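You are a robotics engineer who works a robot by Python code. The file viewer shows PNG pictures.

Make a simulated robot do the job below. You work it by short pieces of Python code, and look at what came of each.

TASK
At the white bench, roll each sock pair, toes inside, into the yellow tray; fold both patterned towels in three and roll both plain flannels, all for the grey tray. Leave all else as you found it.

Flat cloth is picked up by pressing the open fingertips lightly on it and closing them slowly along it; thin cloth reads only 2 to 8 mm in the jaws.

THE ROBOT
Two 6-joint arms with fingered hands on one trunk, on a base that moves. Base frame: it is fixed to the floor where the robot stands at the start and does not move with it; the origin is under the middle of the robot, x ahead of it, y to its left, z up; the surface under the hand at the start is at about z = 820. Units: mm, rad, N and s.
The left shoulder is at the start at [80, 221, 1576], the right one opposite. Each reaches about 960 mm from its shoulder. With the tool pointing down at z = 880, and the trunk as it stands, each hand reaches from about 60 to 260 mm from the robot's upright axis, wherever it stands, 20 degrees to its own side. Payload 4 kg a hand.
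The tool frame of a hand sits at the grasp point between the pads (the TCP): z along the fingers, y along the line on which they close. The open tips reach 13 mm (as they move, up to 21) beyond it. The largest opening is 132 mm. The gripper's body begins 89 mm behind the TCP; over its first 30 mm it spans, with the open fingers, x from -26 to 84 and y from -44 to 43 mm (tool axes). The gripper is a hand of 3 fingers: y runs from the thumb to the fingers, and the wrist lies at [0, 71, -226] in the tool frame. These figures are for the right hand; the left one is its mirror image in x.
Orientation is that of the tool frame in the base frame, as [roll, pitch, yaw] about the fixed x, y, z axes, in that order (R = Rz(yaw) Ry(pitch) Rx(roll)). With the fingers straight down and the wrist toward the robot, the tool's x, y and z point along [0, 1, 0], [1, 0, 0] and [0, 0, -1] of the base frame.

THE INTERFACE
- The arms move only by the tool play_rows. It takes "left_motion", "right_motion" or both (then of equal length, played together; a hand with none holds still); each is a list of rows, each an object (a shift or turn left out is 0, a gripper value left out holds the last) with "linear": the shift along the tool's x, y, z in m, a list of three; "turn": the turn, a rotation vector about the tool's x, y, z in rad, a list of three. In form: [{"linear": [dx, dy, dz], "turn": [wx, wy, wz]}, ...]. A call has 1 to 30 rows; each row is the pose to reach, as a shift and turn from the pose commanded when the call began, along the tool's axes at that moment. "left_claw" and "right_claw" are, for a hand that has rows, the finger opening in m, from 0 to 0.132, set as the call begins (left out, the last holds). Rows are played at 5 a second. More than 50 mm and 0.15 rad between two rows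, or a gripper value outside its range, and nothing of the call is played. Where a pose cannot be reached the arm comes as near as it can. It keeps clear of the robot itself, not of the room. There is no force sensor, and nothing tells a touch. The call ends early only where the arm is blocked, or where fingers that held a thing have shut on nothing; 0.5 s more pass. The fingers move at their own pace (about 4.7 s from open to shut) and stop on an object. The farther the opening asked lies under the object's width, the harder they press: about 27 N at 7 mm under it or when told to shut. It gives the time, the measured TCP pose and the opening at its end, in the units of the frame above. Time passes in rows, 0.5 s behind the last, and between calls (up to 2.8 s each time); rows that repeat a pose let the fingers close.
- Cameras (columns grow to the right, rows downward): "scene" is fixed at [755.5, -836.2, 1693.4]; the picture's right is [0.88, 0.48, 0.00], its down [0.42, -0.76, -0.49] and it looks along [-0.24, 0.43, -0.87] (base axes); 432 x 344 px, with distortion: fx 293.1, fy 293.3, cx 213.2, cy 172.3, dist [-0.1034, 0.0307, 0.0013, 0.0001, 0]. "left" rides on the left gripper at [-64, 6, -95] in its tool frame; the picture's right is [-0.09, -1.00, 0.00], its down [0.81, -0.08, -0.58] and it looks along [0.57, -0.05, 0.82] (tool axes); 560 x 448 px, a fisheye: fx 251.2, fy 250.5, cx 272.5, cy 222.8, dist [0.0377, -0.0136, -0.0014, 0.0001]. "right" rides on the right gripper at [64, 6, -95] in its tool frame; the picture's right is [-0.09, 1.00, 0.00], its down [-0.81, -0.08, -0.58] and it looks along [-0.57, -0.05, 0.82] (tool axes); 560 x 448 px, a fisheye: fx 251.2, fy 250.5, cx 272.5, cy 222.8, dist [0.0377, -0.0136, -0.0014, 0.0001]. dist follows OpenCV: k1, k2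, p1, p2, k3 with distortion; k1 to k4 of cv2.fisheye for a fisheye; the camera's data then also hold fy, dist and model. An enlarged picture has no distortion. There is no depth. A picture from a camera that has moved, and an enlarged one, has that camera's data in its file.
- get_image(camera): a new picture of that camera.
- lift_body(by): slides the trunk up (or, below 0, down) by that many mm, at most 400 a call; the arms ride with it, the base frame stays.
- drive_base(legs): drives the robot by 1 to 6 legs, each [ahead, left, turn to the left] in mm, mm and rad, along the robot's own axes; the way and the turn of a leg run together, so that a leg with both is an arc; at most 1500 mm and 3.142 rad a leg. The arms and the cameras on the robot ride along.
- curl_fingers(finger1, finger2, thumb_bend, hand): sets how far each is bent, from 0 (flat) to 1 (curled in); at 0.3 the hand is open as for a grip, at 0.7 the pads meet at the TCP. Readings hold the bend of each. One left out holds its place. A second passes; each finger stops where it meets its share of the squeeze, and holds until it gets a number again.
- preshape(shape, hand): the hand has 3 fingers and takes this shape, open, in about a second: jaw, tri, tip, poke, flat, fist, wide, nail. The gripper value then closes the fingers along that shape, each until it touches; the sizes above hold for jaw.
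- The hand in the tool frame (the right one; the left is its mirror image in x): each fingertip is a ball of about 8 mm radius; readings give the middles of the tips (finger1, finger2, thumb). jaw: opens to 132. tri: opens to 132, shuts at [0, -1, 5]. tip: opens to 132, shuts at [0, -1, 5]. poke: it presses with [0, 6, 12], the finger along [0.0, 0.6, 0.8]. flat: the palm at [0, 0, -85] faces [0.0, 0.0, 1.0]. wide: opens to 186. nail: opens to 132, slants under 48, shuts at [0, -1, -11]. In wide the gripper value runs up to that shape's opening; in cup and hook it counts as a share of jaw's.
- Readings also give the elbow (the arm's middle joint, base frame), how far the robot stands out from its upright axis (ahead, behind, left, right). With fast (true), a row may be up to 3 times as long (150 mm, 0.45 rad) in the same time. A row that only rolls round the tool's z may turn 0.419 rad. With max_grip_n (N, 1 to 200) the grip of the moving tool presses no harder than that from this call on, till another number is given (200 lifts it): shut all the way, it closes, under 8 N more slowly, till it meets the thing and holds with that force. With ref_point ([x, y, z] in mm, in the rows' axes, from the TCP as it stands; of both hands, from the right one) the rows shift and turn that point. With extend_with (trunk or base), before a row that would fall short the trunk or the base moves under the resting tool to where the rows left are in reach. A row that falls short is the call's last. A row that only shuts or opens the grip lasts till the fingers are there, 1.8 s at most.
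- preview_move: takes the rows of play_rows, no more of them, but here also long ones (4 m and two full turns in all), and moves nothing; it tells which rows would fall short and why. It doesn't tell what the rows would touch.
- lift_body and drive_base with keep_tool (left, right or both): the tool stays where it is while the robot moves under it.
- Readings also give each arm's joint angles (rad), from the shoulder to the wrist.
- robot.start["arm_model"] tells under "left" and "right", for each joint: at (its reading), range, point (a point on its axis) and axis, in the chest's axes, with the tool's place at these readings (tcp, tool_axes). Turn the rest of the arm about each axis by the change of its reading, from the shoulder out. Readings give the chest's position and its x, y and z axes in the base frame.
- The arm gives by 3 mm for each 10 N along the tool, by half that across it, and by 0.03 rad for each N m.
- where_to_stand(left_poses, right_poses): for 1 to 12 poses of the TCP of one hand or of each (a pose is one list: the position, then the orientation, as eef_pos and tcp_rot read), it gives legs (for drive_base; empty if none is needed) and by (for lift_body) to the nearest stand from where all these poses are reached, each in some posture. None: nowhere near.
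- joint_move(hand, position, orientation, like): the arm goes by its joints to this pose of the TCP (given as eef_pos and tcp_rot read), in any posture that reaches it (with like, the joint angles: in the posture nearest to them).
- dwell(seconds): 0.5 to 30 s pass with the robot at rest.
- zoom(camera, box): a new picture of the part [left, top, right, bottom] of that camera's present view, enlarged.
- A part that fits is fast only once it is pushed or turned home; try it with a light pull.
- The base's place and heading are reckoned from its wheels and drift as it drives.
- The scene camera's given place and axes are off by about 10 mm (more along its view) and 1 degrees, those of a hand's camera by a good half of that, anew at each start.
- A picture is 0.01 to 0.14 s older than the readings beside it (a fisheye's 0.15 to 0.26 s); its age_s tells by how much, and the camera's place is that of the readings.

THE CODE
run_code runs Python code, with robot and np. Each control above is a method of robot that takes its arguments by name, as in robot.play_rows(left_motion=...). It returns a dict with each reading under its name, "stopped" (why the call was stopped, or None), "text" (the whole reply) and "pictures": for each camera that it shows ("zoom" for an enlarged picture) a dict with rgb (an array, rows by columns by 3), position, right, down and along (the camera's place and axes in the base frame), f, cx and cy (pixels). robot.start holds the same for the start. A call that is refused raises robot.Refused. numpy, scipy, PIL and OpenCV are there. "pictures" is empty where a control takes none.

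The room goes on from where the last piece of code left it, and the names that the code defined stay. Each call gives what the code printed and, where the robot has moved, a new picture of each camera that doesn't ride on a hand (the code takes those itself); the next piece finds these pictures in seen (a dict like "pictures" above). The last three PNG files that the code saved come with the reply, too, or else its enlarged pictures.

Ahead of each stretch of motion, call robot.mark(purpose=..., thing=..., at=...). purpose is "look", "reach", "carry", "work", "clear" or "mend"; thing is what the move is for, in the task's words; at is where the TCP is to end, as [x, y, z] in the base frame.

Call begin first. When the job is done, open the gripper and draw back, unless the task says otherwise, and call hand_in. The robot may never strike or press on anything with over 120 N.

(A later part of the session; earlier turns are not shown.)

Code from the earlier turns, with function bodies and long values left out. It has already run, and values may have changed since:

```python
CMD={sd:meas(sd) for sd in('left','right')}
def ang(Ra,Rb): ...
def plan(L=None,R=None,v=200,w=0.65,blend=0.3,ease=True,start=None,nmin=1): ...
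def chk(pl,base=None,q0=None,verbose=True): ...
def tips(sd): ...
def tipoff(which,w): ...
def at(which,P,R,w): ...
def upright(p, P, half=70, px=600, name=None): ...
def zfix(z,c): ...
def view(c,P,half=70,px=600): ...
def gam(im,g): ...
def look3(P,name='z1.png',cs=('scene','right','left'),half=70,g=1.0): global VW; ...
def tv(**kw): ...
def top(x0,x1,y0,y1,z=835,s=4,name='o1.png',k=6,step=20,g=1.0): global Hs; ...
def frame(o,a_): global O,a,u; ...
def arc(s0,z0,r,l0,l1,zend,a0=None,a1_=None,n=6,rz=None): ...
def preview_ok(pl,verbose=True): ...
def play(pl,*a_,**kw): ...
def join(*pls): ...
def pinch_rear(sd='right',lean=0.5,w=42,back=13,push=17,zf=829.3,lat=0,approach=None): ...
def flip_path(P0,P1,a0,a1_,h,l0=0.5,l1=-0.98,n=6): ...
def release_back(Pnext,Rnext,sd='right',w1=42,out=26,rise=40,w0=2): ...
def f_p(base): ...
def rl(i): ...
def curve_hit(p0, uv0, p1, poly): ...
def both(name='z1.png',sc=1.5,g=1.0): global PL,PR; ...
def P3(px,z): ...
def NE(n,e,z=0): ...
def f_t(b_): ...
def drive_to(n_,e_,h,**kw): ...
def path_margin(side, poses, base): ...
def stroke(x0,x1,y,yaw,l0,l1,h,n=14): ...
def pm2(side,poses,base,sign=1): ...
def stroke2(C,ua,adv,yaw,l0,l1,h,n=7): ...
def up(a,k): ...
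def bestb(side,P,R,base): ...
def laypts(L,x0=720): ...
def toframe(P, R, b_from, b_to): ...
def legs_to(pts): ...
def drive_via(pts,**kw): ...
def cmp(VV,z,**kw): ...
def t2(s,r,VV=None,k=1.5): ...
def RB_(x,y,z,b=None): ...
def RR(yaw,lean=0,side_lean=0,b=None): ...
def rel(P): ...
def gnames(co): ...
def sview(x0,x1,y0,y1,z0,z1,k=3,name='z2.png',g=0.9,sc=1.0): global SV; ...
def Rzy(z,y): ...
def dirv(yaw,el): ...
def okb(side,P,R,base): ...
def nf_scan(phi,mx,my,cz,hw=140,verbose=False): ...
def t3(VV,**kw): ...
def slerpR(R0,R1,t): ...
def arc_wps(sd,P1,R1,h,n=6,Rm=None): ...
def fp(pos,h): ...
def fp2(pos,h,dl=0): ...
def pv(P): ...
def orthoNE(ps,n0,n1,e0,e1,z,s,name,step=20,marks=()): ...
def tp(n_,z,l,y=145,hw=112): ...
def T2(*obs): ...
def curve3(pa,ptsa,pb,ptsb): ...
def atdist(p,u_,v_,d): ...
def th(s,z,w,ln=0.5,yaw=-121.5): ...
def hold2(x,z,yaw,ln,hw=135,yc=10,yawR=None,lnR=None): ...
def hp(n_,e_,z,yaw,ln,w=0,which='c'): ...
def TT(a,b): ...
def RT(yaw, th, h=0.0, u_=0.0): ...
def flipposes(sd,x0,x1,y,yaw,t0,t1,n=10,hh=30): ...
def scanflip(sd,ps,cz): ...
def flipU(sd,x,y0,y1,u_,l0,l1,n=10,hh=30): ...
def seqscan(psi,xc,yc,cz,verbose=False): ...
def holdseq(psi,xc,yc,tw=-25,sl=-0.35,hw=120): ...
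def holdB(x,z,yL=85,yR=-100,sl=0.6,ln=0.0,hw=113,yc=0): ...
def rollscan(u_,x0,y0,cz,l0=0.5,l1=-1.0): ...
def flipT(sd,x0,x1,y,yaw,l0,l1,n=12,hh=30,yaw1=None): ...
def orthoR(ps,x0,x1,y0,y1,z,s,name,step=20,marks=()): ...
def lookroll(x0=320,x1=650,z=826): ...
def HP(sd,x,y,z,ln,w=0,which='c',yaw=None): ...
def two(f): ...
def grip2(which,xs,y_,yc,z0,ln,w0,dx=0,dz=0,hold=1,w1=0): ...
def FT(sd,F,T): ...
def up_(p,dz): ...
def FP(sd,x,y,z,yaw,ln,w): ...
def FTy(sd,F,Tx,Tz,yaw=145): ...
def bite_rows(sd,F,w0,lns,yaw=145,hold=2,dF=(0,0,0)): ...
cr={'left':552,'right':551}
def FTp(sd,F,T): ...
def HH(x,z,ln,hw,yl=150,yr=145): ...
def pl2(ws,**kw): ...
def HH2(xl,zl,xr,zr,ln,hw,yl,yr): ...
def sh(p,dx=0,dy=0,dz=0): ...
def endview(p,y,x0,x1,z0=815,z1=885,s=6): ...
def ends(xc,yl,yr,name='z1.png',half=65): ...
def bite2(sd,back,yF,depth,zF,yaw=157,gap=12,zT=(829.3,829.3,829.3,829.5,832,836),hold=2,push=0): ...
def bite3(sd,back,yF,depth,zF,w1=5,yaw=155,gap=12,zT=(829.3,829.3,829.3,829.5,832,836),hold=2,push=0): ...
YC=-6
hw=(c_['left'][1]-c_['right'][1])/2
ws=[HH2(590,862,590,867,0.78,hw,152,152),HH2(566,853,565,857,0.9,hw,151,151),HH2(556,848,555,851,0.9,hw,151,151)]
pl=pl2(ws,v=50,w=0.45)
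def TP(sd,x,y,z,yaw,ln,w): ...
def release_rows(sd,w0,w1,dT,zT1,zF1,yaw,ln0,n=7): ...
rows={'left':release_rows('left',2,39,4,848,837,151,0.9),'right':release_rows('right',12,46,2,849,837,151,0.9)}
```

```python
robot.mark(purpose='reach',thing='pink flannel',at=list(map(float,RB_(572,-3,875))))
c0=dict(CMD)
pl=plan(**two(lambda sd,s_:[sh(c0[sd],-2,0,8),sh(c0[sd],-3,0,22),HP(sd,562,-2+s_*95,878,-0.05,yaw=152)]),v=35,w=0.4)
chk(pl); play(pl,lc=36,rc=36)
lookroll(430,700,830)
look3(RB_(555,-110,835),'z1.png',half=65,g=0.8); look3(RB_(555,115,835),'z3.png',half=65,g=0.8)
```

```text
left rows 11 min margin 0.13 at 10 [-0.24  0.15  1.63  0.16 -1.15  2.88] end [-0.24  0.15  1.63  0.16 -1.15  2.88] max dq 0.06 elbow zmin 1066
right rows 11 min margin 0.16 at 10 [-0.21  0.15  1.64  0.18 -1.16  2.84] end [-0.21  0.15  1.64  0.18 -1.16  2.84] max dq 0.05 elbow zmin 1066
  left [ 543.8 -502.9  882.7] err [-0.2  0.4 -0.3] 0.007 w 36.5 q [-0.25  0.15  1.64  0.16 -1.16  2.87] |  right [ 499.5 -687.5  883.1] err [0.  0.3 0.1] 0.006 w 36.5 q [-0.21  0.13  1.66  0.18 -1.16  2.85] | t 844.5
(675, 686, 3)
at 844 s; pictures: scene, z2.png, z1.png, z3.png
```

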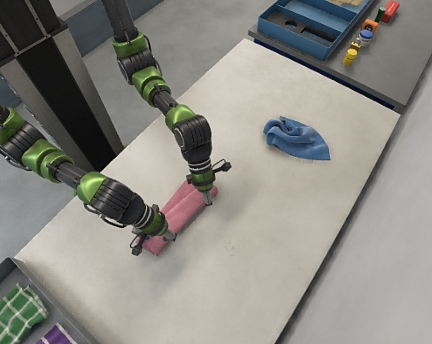

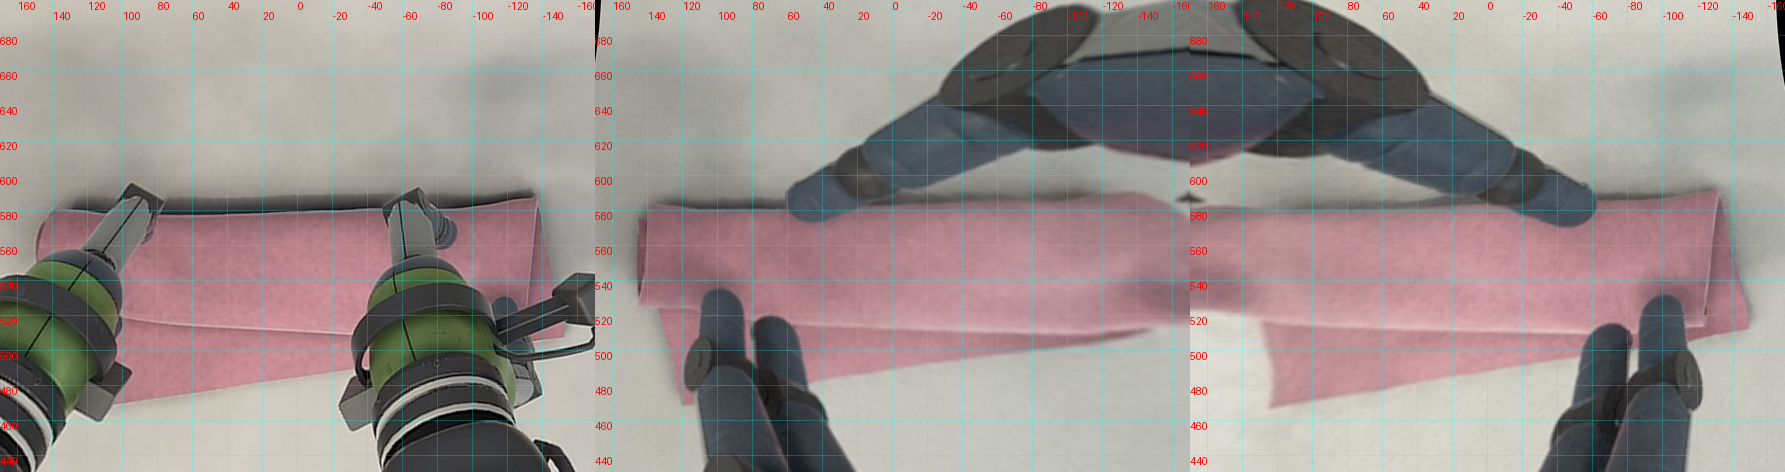

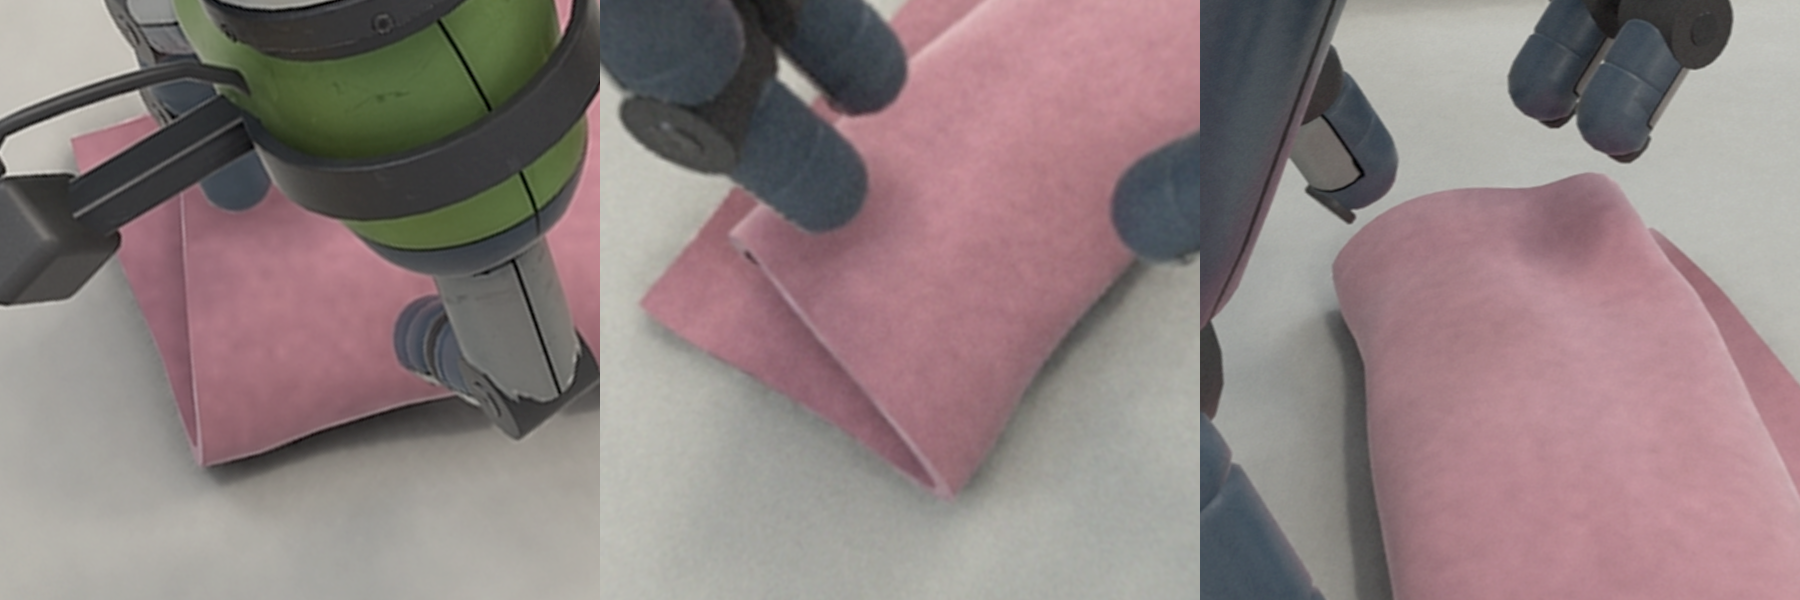

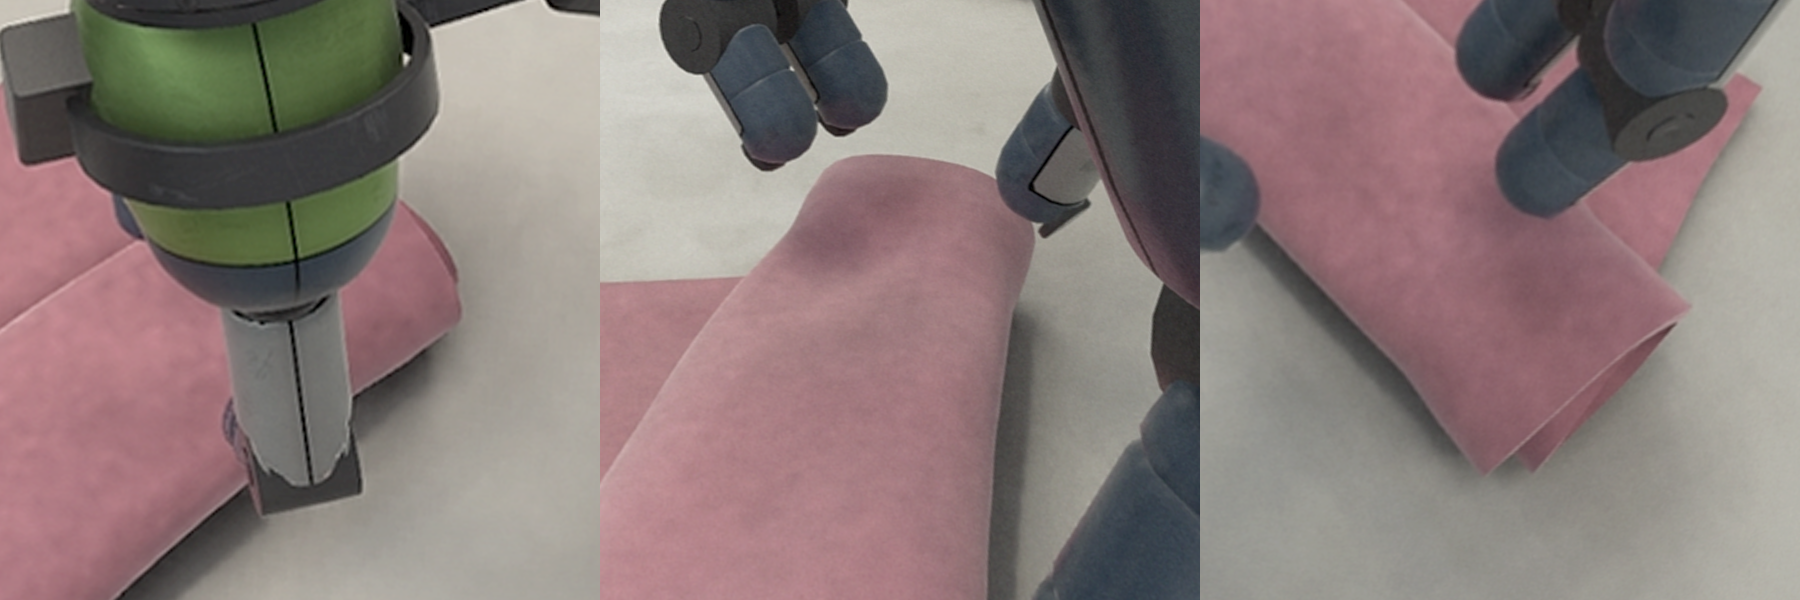

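```python
YC=5
B={'left':bite3('left',581,104,32,842,w1=8,yaw=151,zT=(829.3,829.3,829.5,830.5,834,839)),'right':bite3('right',586,104,34,840.5,w1=5,yaw=151,zT=(829.3,829.3,829.3,830,833,838))}
print(B['left'][1],B['right'][1])
robot.mark(purpose='reach',thing='pink flannel',at=list(map(float,RB_(570,5,842))))
pl=plan(**two(lambda sd,s_:[up_(B[sd][0],30),B[sd][0]]),v=50,w=0.5)
r_=chk(pl); chk({sd:B[sd][2] for sd in cr},q0={sd:r_[sd][1] for sd in cr})
play(pl)
for sd in cr: print(sd, np.round([rel(t) for t in tips(sd)],1))
look3(RB_(570,-95,832),'z1.png',half=55,g=0.8)
look3(RB_(570,105,832),'z2.png',half=55,g=0.8)
```

```text
35.38586034244302 37.27359052443443
left rows 8 min margin 0.12 at 2 [-0.25  0.25  1.48  0.13 -1.25  2.88] end [-0.25  0.3   1.33  0.12 -1.19  2.87] max dq 0.08 elbow zmin 1079
right rows 8 min margin 0.13 at 3 [-0.25  0.28  1.43  0.13 -1.23  2.87] end [-0.25  0.28  1.35  0.13 -1.16  2.86] max dq 0.08 elbow zmin 1078
left rows 8 min margin 0.12 at 2 [-0.26  0.33  1.29  0.1  -1.25  2.88] end [-0.23  0.18  1.5   0.17 -1.12  2.83] max dq 0.11 elbow zmin 1080
right rows 8 min margin 0.13 at 3 [-0.25  0.31  1.31  0.1  -1.24  2.87] end [-0.23  0.18  1.49  0.17 -1.11  2.83] max dq 0.12 elbow zmin 1080
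  left [ 554.3 -502.2  841.8] err [0.1 0.  1.2] 0.003 w 36.5 q [-0.26  0.29  1.34  0.12 -1.2   2.86] |  right [ 515.2 -679.7  841.4] err [0.1 0.5 1.6] 0.005 w 36.7 q [-0.25  0.27  1.37  0.13 -1.16  2.87] | t 846.3
left [[555.5 119.9 843.6]
 [543.2  98.7 842.7]
 [594.1  84.3 831.4]]
right [[ 558.4 -108.3  841.8]
 [ 546.7  -87.6  841.1]
 [ 598.   -73.   832. ]]
at 846 s; pictures: scene, z1.png, z2.png
```

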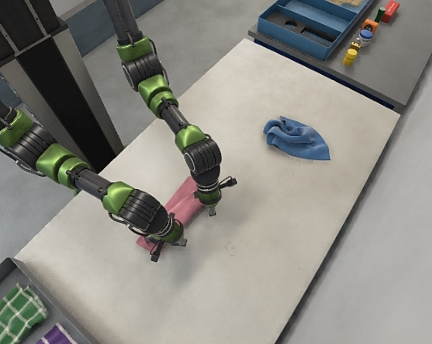

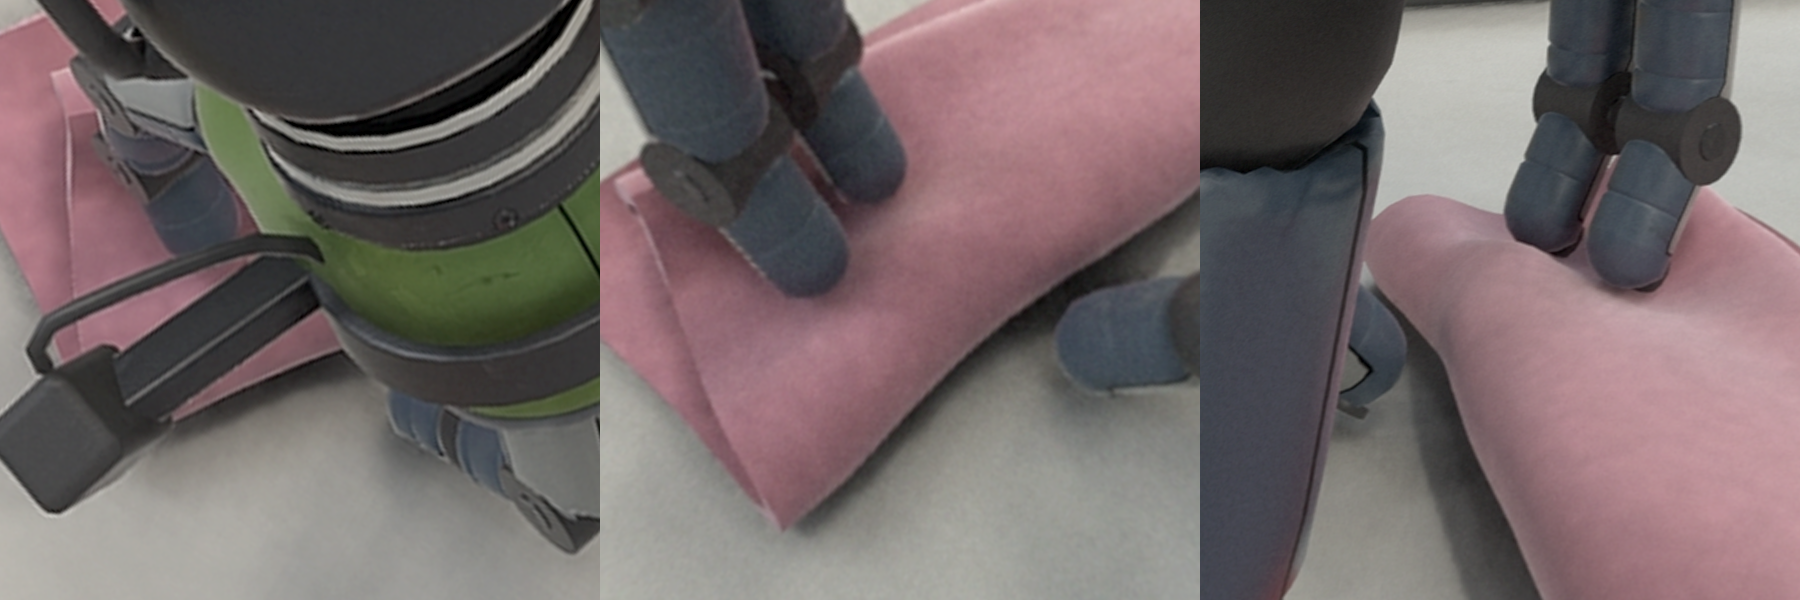

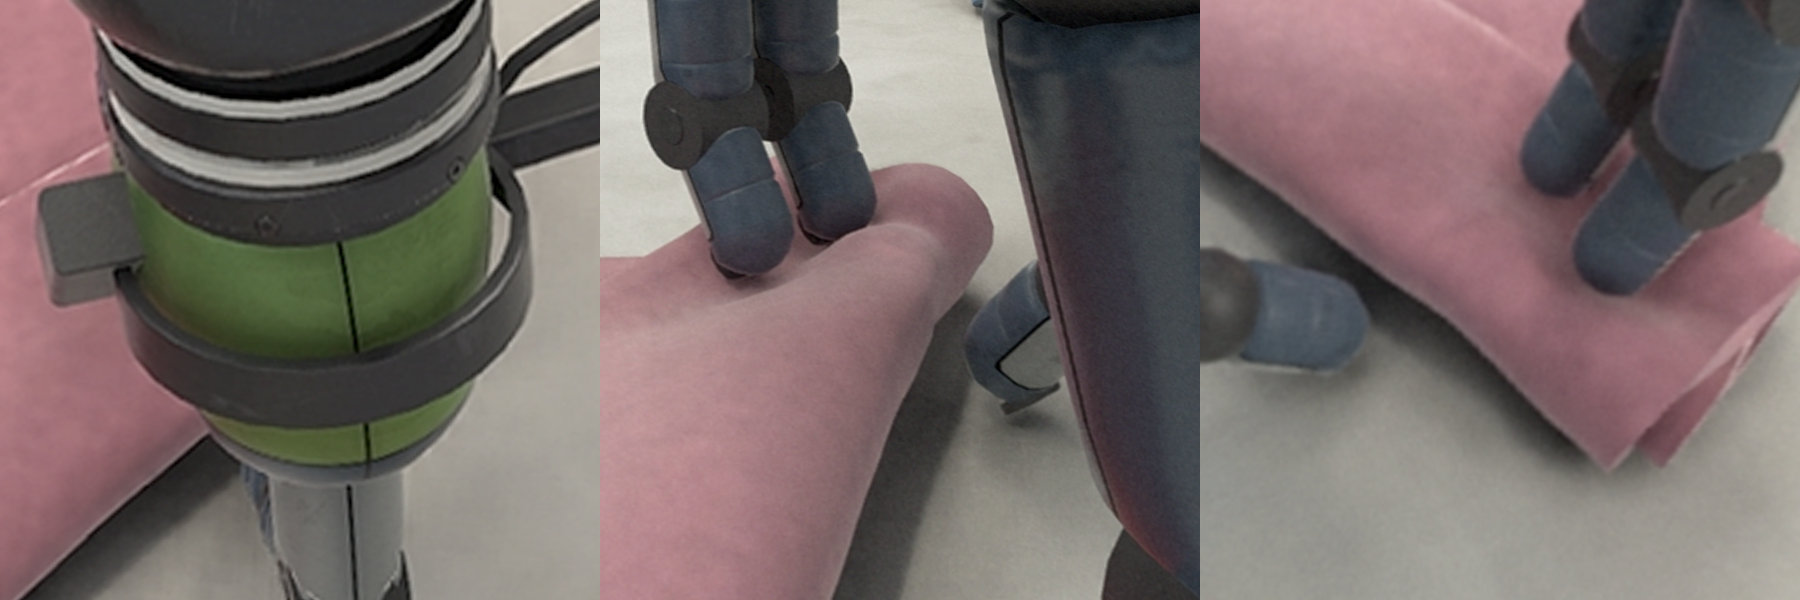

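```python
robot.mark(purpose='work',thing='pink flannel',at=list(map(float,RB_(492,5,856))))
play({sd:B[sd][2] for sd in cr},lc=8,rc=5)
c_={sd:rel(CMD[sd][0]+CMD[sd][1]@tipoff('c',0)) for sd in cr}; print(c_)
hw=(c_['left'][1]-c_['right'][1])/2
ws=[HH2(553,857,557,856,0.15,hw,151,151),HH2(530,871,541,871,0.5,hw-0.5,150,150),HH2(503,867,521,868,0.78,hw-1,150,149),HH2(483,854,504,855,0.9,hw-1.5,150,148)]
pl=pl2(ws,v=55,w=0.45); chk(pl); play(pl)
lookroll(400,670,830); ends(510,143,-135,'z3.png')
look3(RB_(515,-95,838),'z1.png',half=70,g=0.8)
```

```text
left [ 543.1 -494.5  846.4] err [-1.1 -1.5  0.9] 0.004 w 14.2 q [-0.24  0.18  1.5   0.17 -1.13  2.83] |  right [ 500.4 -681.7  845.2] err [0.8 2.8 1. ] 0.004 w 13.0 q [-0.23  0.18  1.5   0.17 -1.11  2.84] | t 848.5
{'left': array([559.41645633, 103.22606397, 840.53061224]), 'right': array([561.12121135, -93.94402999, 839.27906977])}
left rows 15 min margin 0.17 at 0 [-0.23  0.17  1.51  0.17 -1.11  2.83] end [-0.05 -0.4   1.66  2.15 -0.57  0.92] max dq 0.34 elbow zmin 1065
right rows 15 min margin 0.18 at 0 [-0.22  0.17  1.5   0.18 -1.1   2.83] end [-0.02 -0.34  1.62  2.05 -0.62  1.02] max dq 0.32 elbow zmin 1065
  left [ 466.3 -474.1  857.3] err [-0.  -1.   0.2] 0.007 w 9.6 q [-0.05 -0.4   1.66  2.13 -0.58  0.94] |  right [ 440.8 -668.7  857.7] err [ 0.5  2.  -0.4] 0.007 w 12.0 q [-0.03 -0.34  1.62  2.08 -0.61  1.  ] | t 852.2
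(662, 677, 3)
at 852 s; pictures: scene, z2.png, z3.png, z1.png
```

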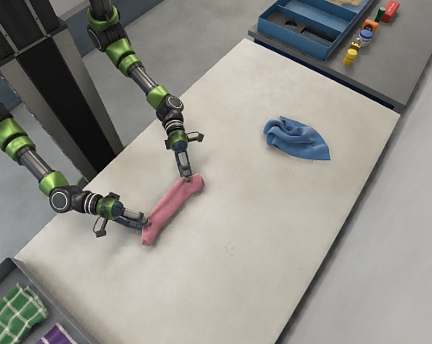

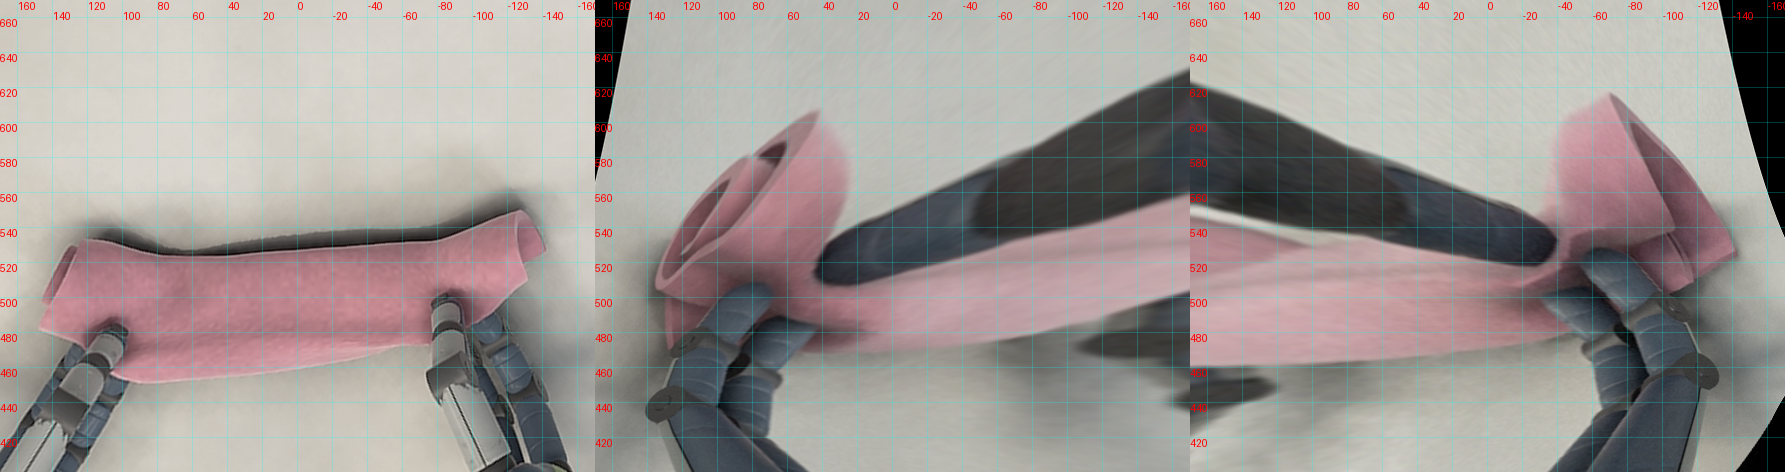

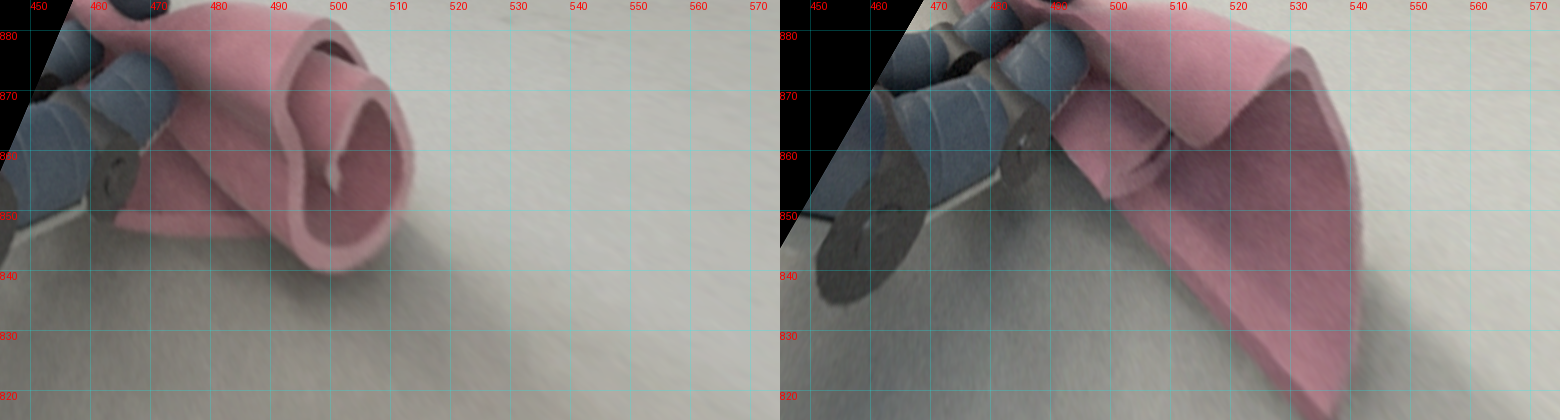

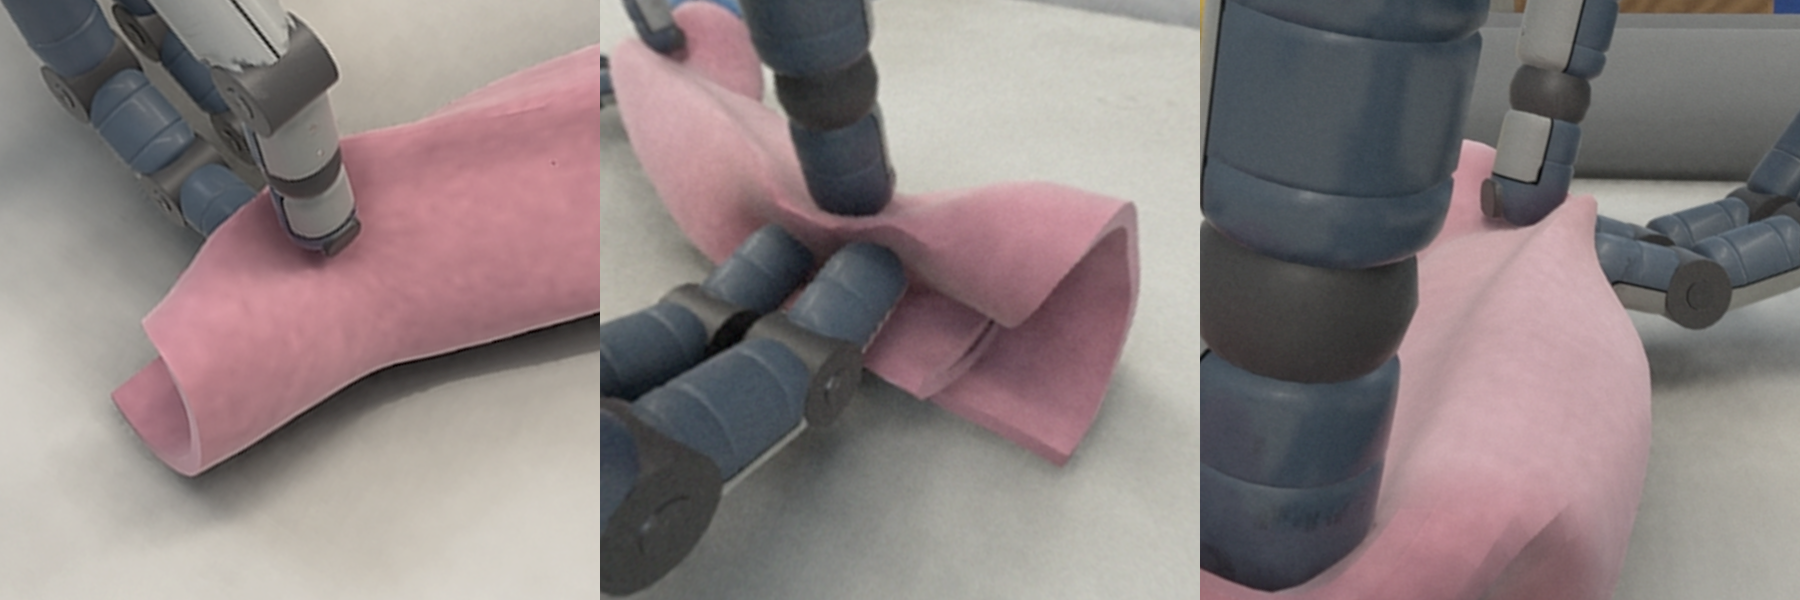

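```python
robot.mark(purpose='clear',thing='pink flannel',at=list(map(float,RB_(478,5,848))))
rows={'left':release_rows('left',9,48,5,852,835,150,0.9,n=8),'right':release_rows('right',12,48,3,852,835,148,0.9,n=8)}
for sd in rows: rows[sd]=[CMD[sd]]+rows[sd]+[rows[sd][-1]]
chk(rows); play(rows,lc=48,rc=48)
for sd in cr: print(sd, np.round([rel(t) for t in tips(sd)],1))
lookroll(400,670,830)
look3(RB_(505,-110,838),'z1.png',half=60,g=0.8); look3(RB_(490,120,838),'z3.png',half=60,g=0.8)
```

```text
left 1 14 0.78 862.9 841.6 | left 2 19 0.74 861.4 837.6 | left 3 24 0.66 859.8 835.1 | left 4 28 0.54 858.2 835.0 | left 5 33 0.45 856.7 835.0 | left 6 38 0.38 855.1 835.0 | left 7 43 0.32 853.6 835.0 | left 8 48 0.27 852.0 835.0 | 
right 1 16 0.78 864.8 841.6 | right 2 21 0.74 863.0 837.7 | right 3 26 0.66 861.2 835.3 | right 4 30 0.55 859.3 835.0 | right 5 34 0.46 857.5 835.0 | right 6 39 0.38 855.7 835.0 | right 7 44 0.32 853.8 835.0 | right 8 48 0.27 852.0 835.0 | 
left rows 10 min margin 0.41 at 8 [-0.17 -0.28  1.89  0.44 -0.73  2.6 ] end [-0.17 -0.28  1.89  0.44 -0.73  2.6 ] max dq 0.43 elbow zmin 1071
right rows 10 min margin 0.48 at 8 [-0.15 -0.22  1.84  0.5  -0.76  2.52] end [-0.15 -0.22  1.84  0.5  -0.76  2.52] max dq 0.35 elbow zmin 1068
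  left [ 456.2 -459.5  848.5] err [0.2 0.3 0.7] 0.009 w 48.5 q [-0.17 -0.28  1.9   0.45 -0.74  2.58] |  right [ 424.7 -677.4  847.8] err [0.5 0.3 0. ] 0.006 w 48.2 q [-0.15 -0.23  1.85  0.5  -0.75  2.52] | t 855.5
left [[446.6 140.  834.1]
 [434.4 119.  835.8]
 [494.7  97.5 852.6]]
right [[ 467.7 -131.4  834. ]
 [ 456.8 -110.6  834.7]
 [ 515.4  -87.9  852.8]]
(662, 677, 3)
at 856 s; pictures: scene, z2.png, z1.png, z3.png
```

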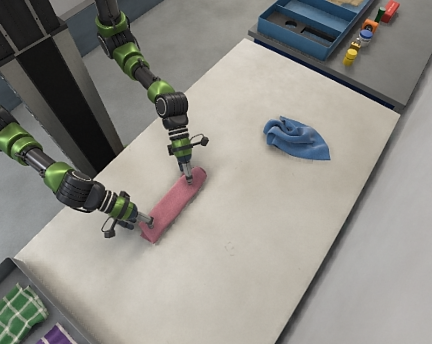

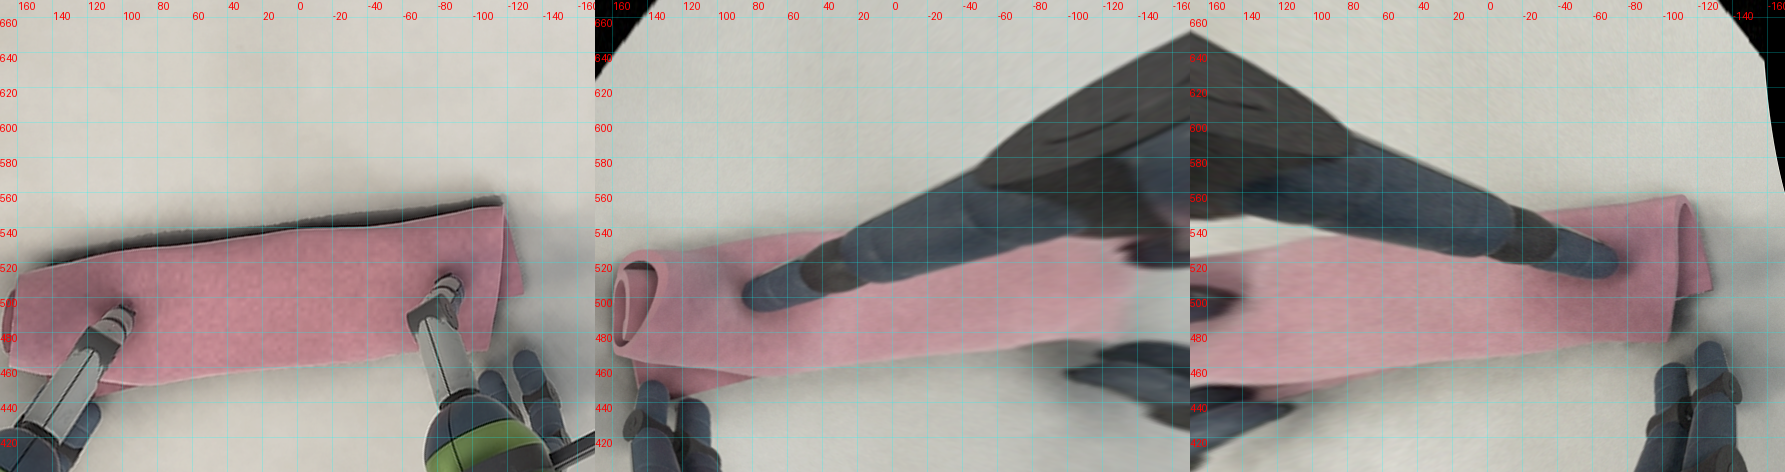

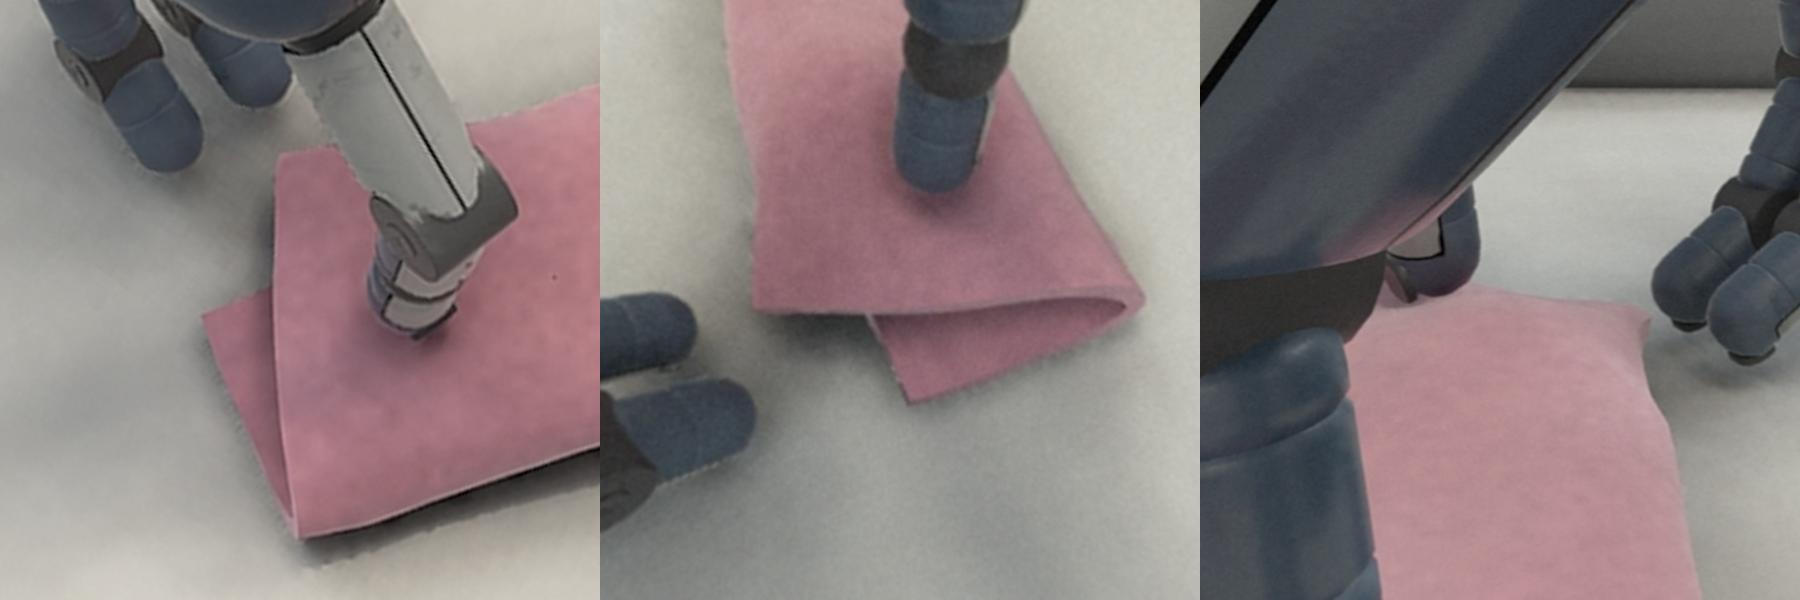

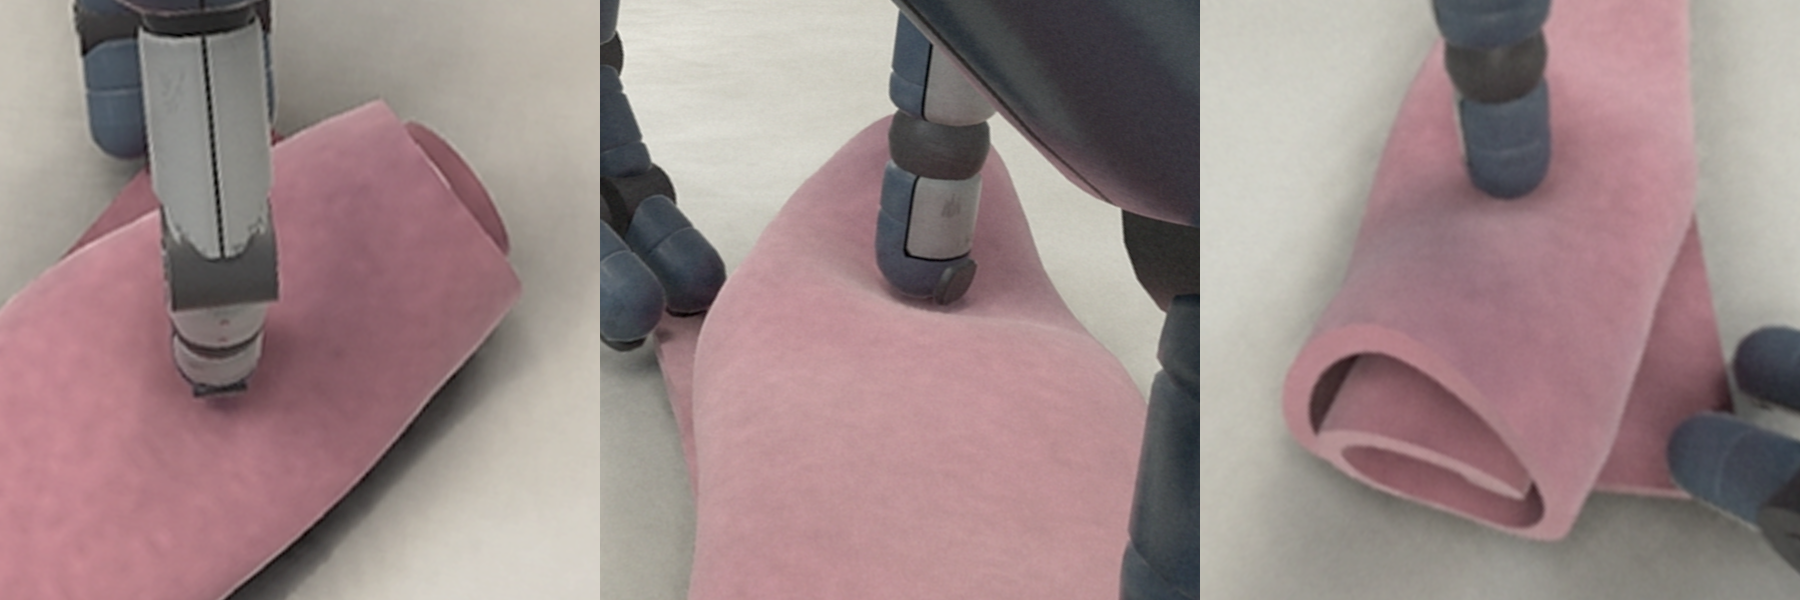

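```python
robot.mark(purpose='mend',thing='pink flannel',at=list(map(float,RB_(695,5,862))))
rows={}
for sd,(Tx,Ty,yw) in {'left':(495,93,150),'right':(515,88,148)}.items():
    rr=[]; n=8
    for i in range(1,n+1):
        f=i/n; w=48+(7-48)*f; zt=852-5*min(1,2*f); zf=np.interp(f,[0,0.6,1],[835.5,836,844])
        rr.append(TP(sd,Tx-3*f,Ty,zt,yw,np.arcsin((zt-zf)/(w+16.5)),w))
    rows[sd]=rr+[rr[-1]]*2
chk(rows); play(rows,lc=7,rc=7)
c_={sd:rel(CMD[sd][0]+CMD[sd][1]@tipoff('c',0)) for sd in cr}; print(c_)
look3(RB_(500,-90,838),'z1.png',half=60,g=0.8); look3(RB_(485,105,838),'z3.png',half=60,g=0.8)
```

```text
left rows 10 min margin 0.24 at 7 [-0.23 -0.17  1.84  0.28 -0.89  2.76] end [-0.23 -0.17  1.84  0.28 -0.89  2.76] max dq 0.08 elbow zmin 1066
right rows 10 min margin 0.30 at 7 [-0.22 -0.11  1.79  0.32 -0.91  2.71] end [-0.22 -0.11  1.79  0.32 -0.91  2.71] max dq 0.08 elbow zmin 1065
  left [ 468.3 -471.8  849.9] err [ 0.4  0.5 -0. ] 0.006 w 16.3 q [-0.23 -0.17  1.85  0.28 -0.9   2.75] |  right [ 443.  -665.3  849.6] err [ 0.5  0.2 -0.3] 0.005 w 8.6 q [-0.22 -0.12  1.8   0.31 -0.9   2.72] | t 858.1
{'left': array([481.53920141, 104.8822809 , 844.97217608]), 'right': array([502.13836019, -88.26907771, 844.97217608])}
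at 858 s; pictures: scene, z1.png, z3.png
```

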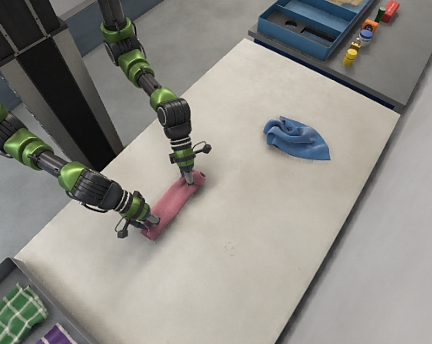

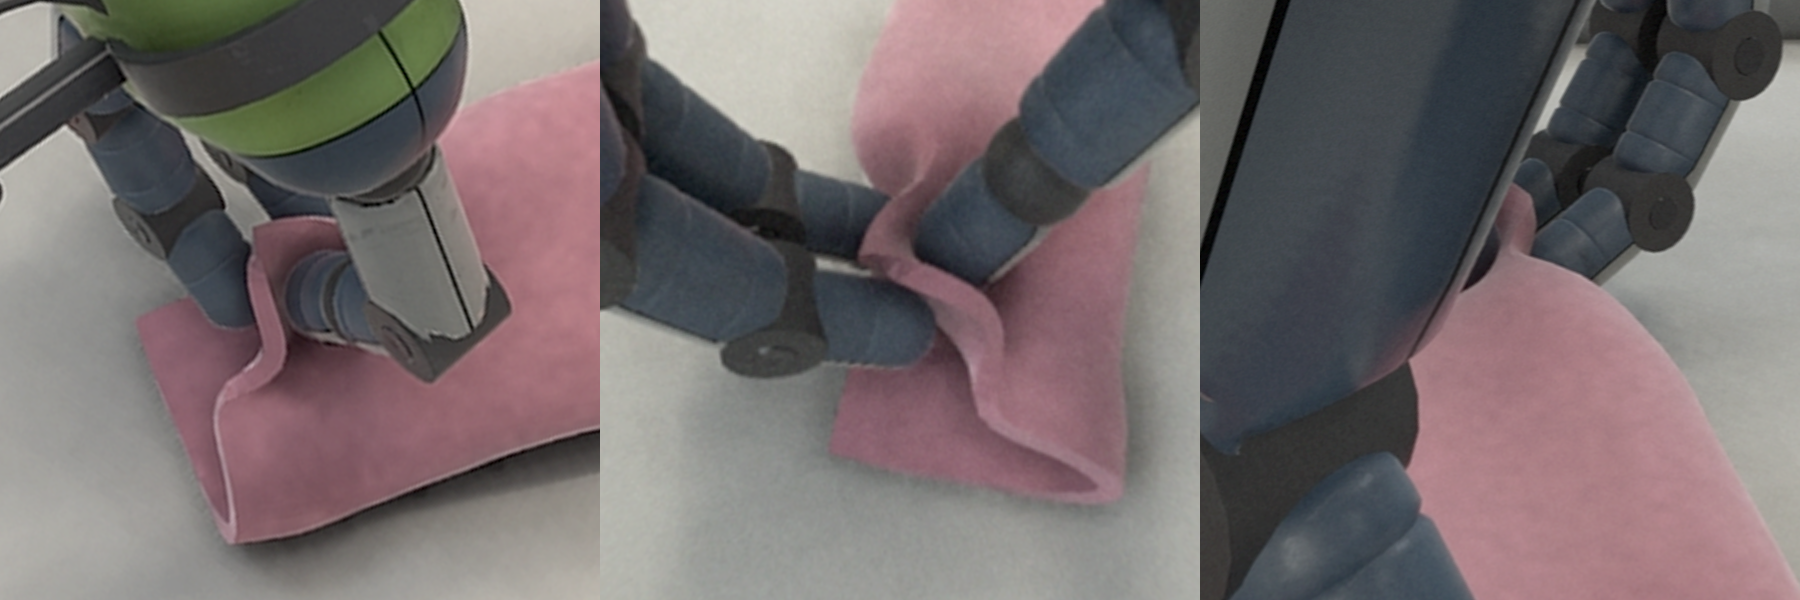

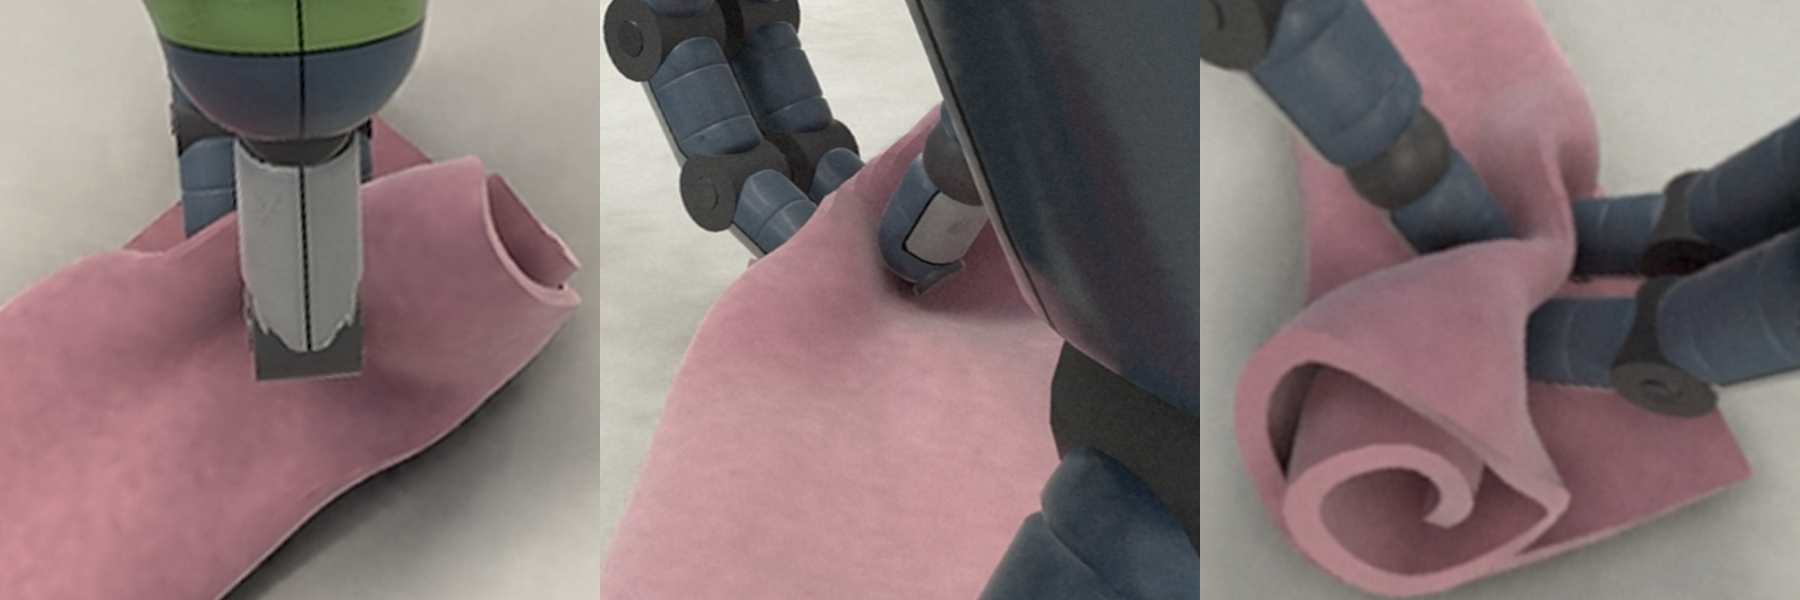

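```python
L=[HP('left',492,104,874,0.1,yaw=150),HP('left',560,98,888,0.1,yaw=152),HP('left',650,89,874,0.08,yaw=155),HP('left',712,84,858,0.08,yaw=156)]
R=[HP('right',510,-88,874,0.1,yaw=148),HP('right',562,-95,888,0.1,yaw=151),HP('right',634,-103,874,0.08,yaw=155),HP('right',688,-107,858,0.08,yaw=156)]
pl=plan(L=L,R=R,v=90,w=0.45); chk(pl); play(pl)
lookroll(480,780,826)
```

```text
left rows 17 min margin 0.16 at 11 [-0.2   0.3   1.38  0.21 -0.93  2.85] end [-0.19  0.51  1.02  0.23 -0.78  2.81] max dq 0.09 elbow zmin 1065
right rows 17 min margin 0.20 at 11 [-0.16  0.25  1.46  0.24 -0.96  2.8 ] end [-0.14  0.41  1.18  0.26 -0.85  2.76] max dq 0.07 elbow zmin 1065
  left [ 687.1 -547.   862.4] err [-0.1 -0.1 -0.6] 0.006 w 16.3 q [-0.19  0.5   1.05  0.23 -0.79  2.81] |  right [ 619.2 -727.4  863.1] err [ 0.2 -0.2  0.1] 0.005 w 3.6 q [-0.14  0.39  1.21  0.26 -0.86  2.78] | t 862.2
(728, 745, 3)
at 862 s; pictures: scene, z1.png, z3.png, z2.png
```

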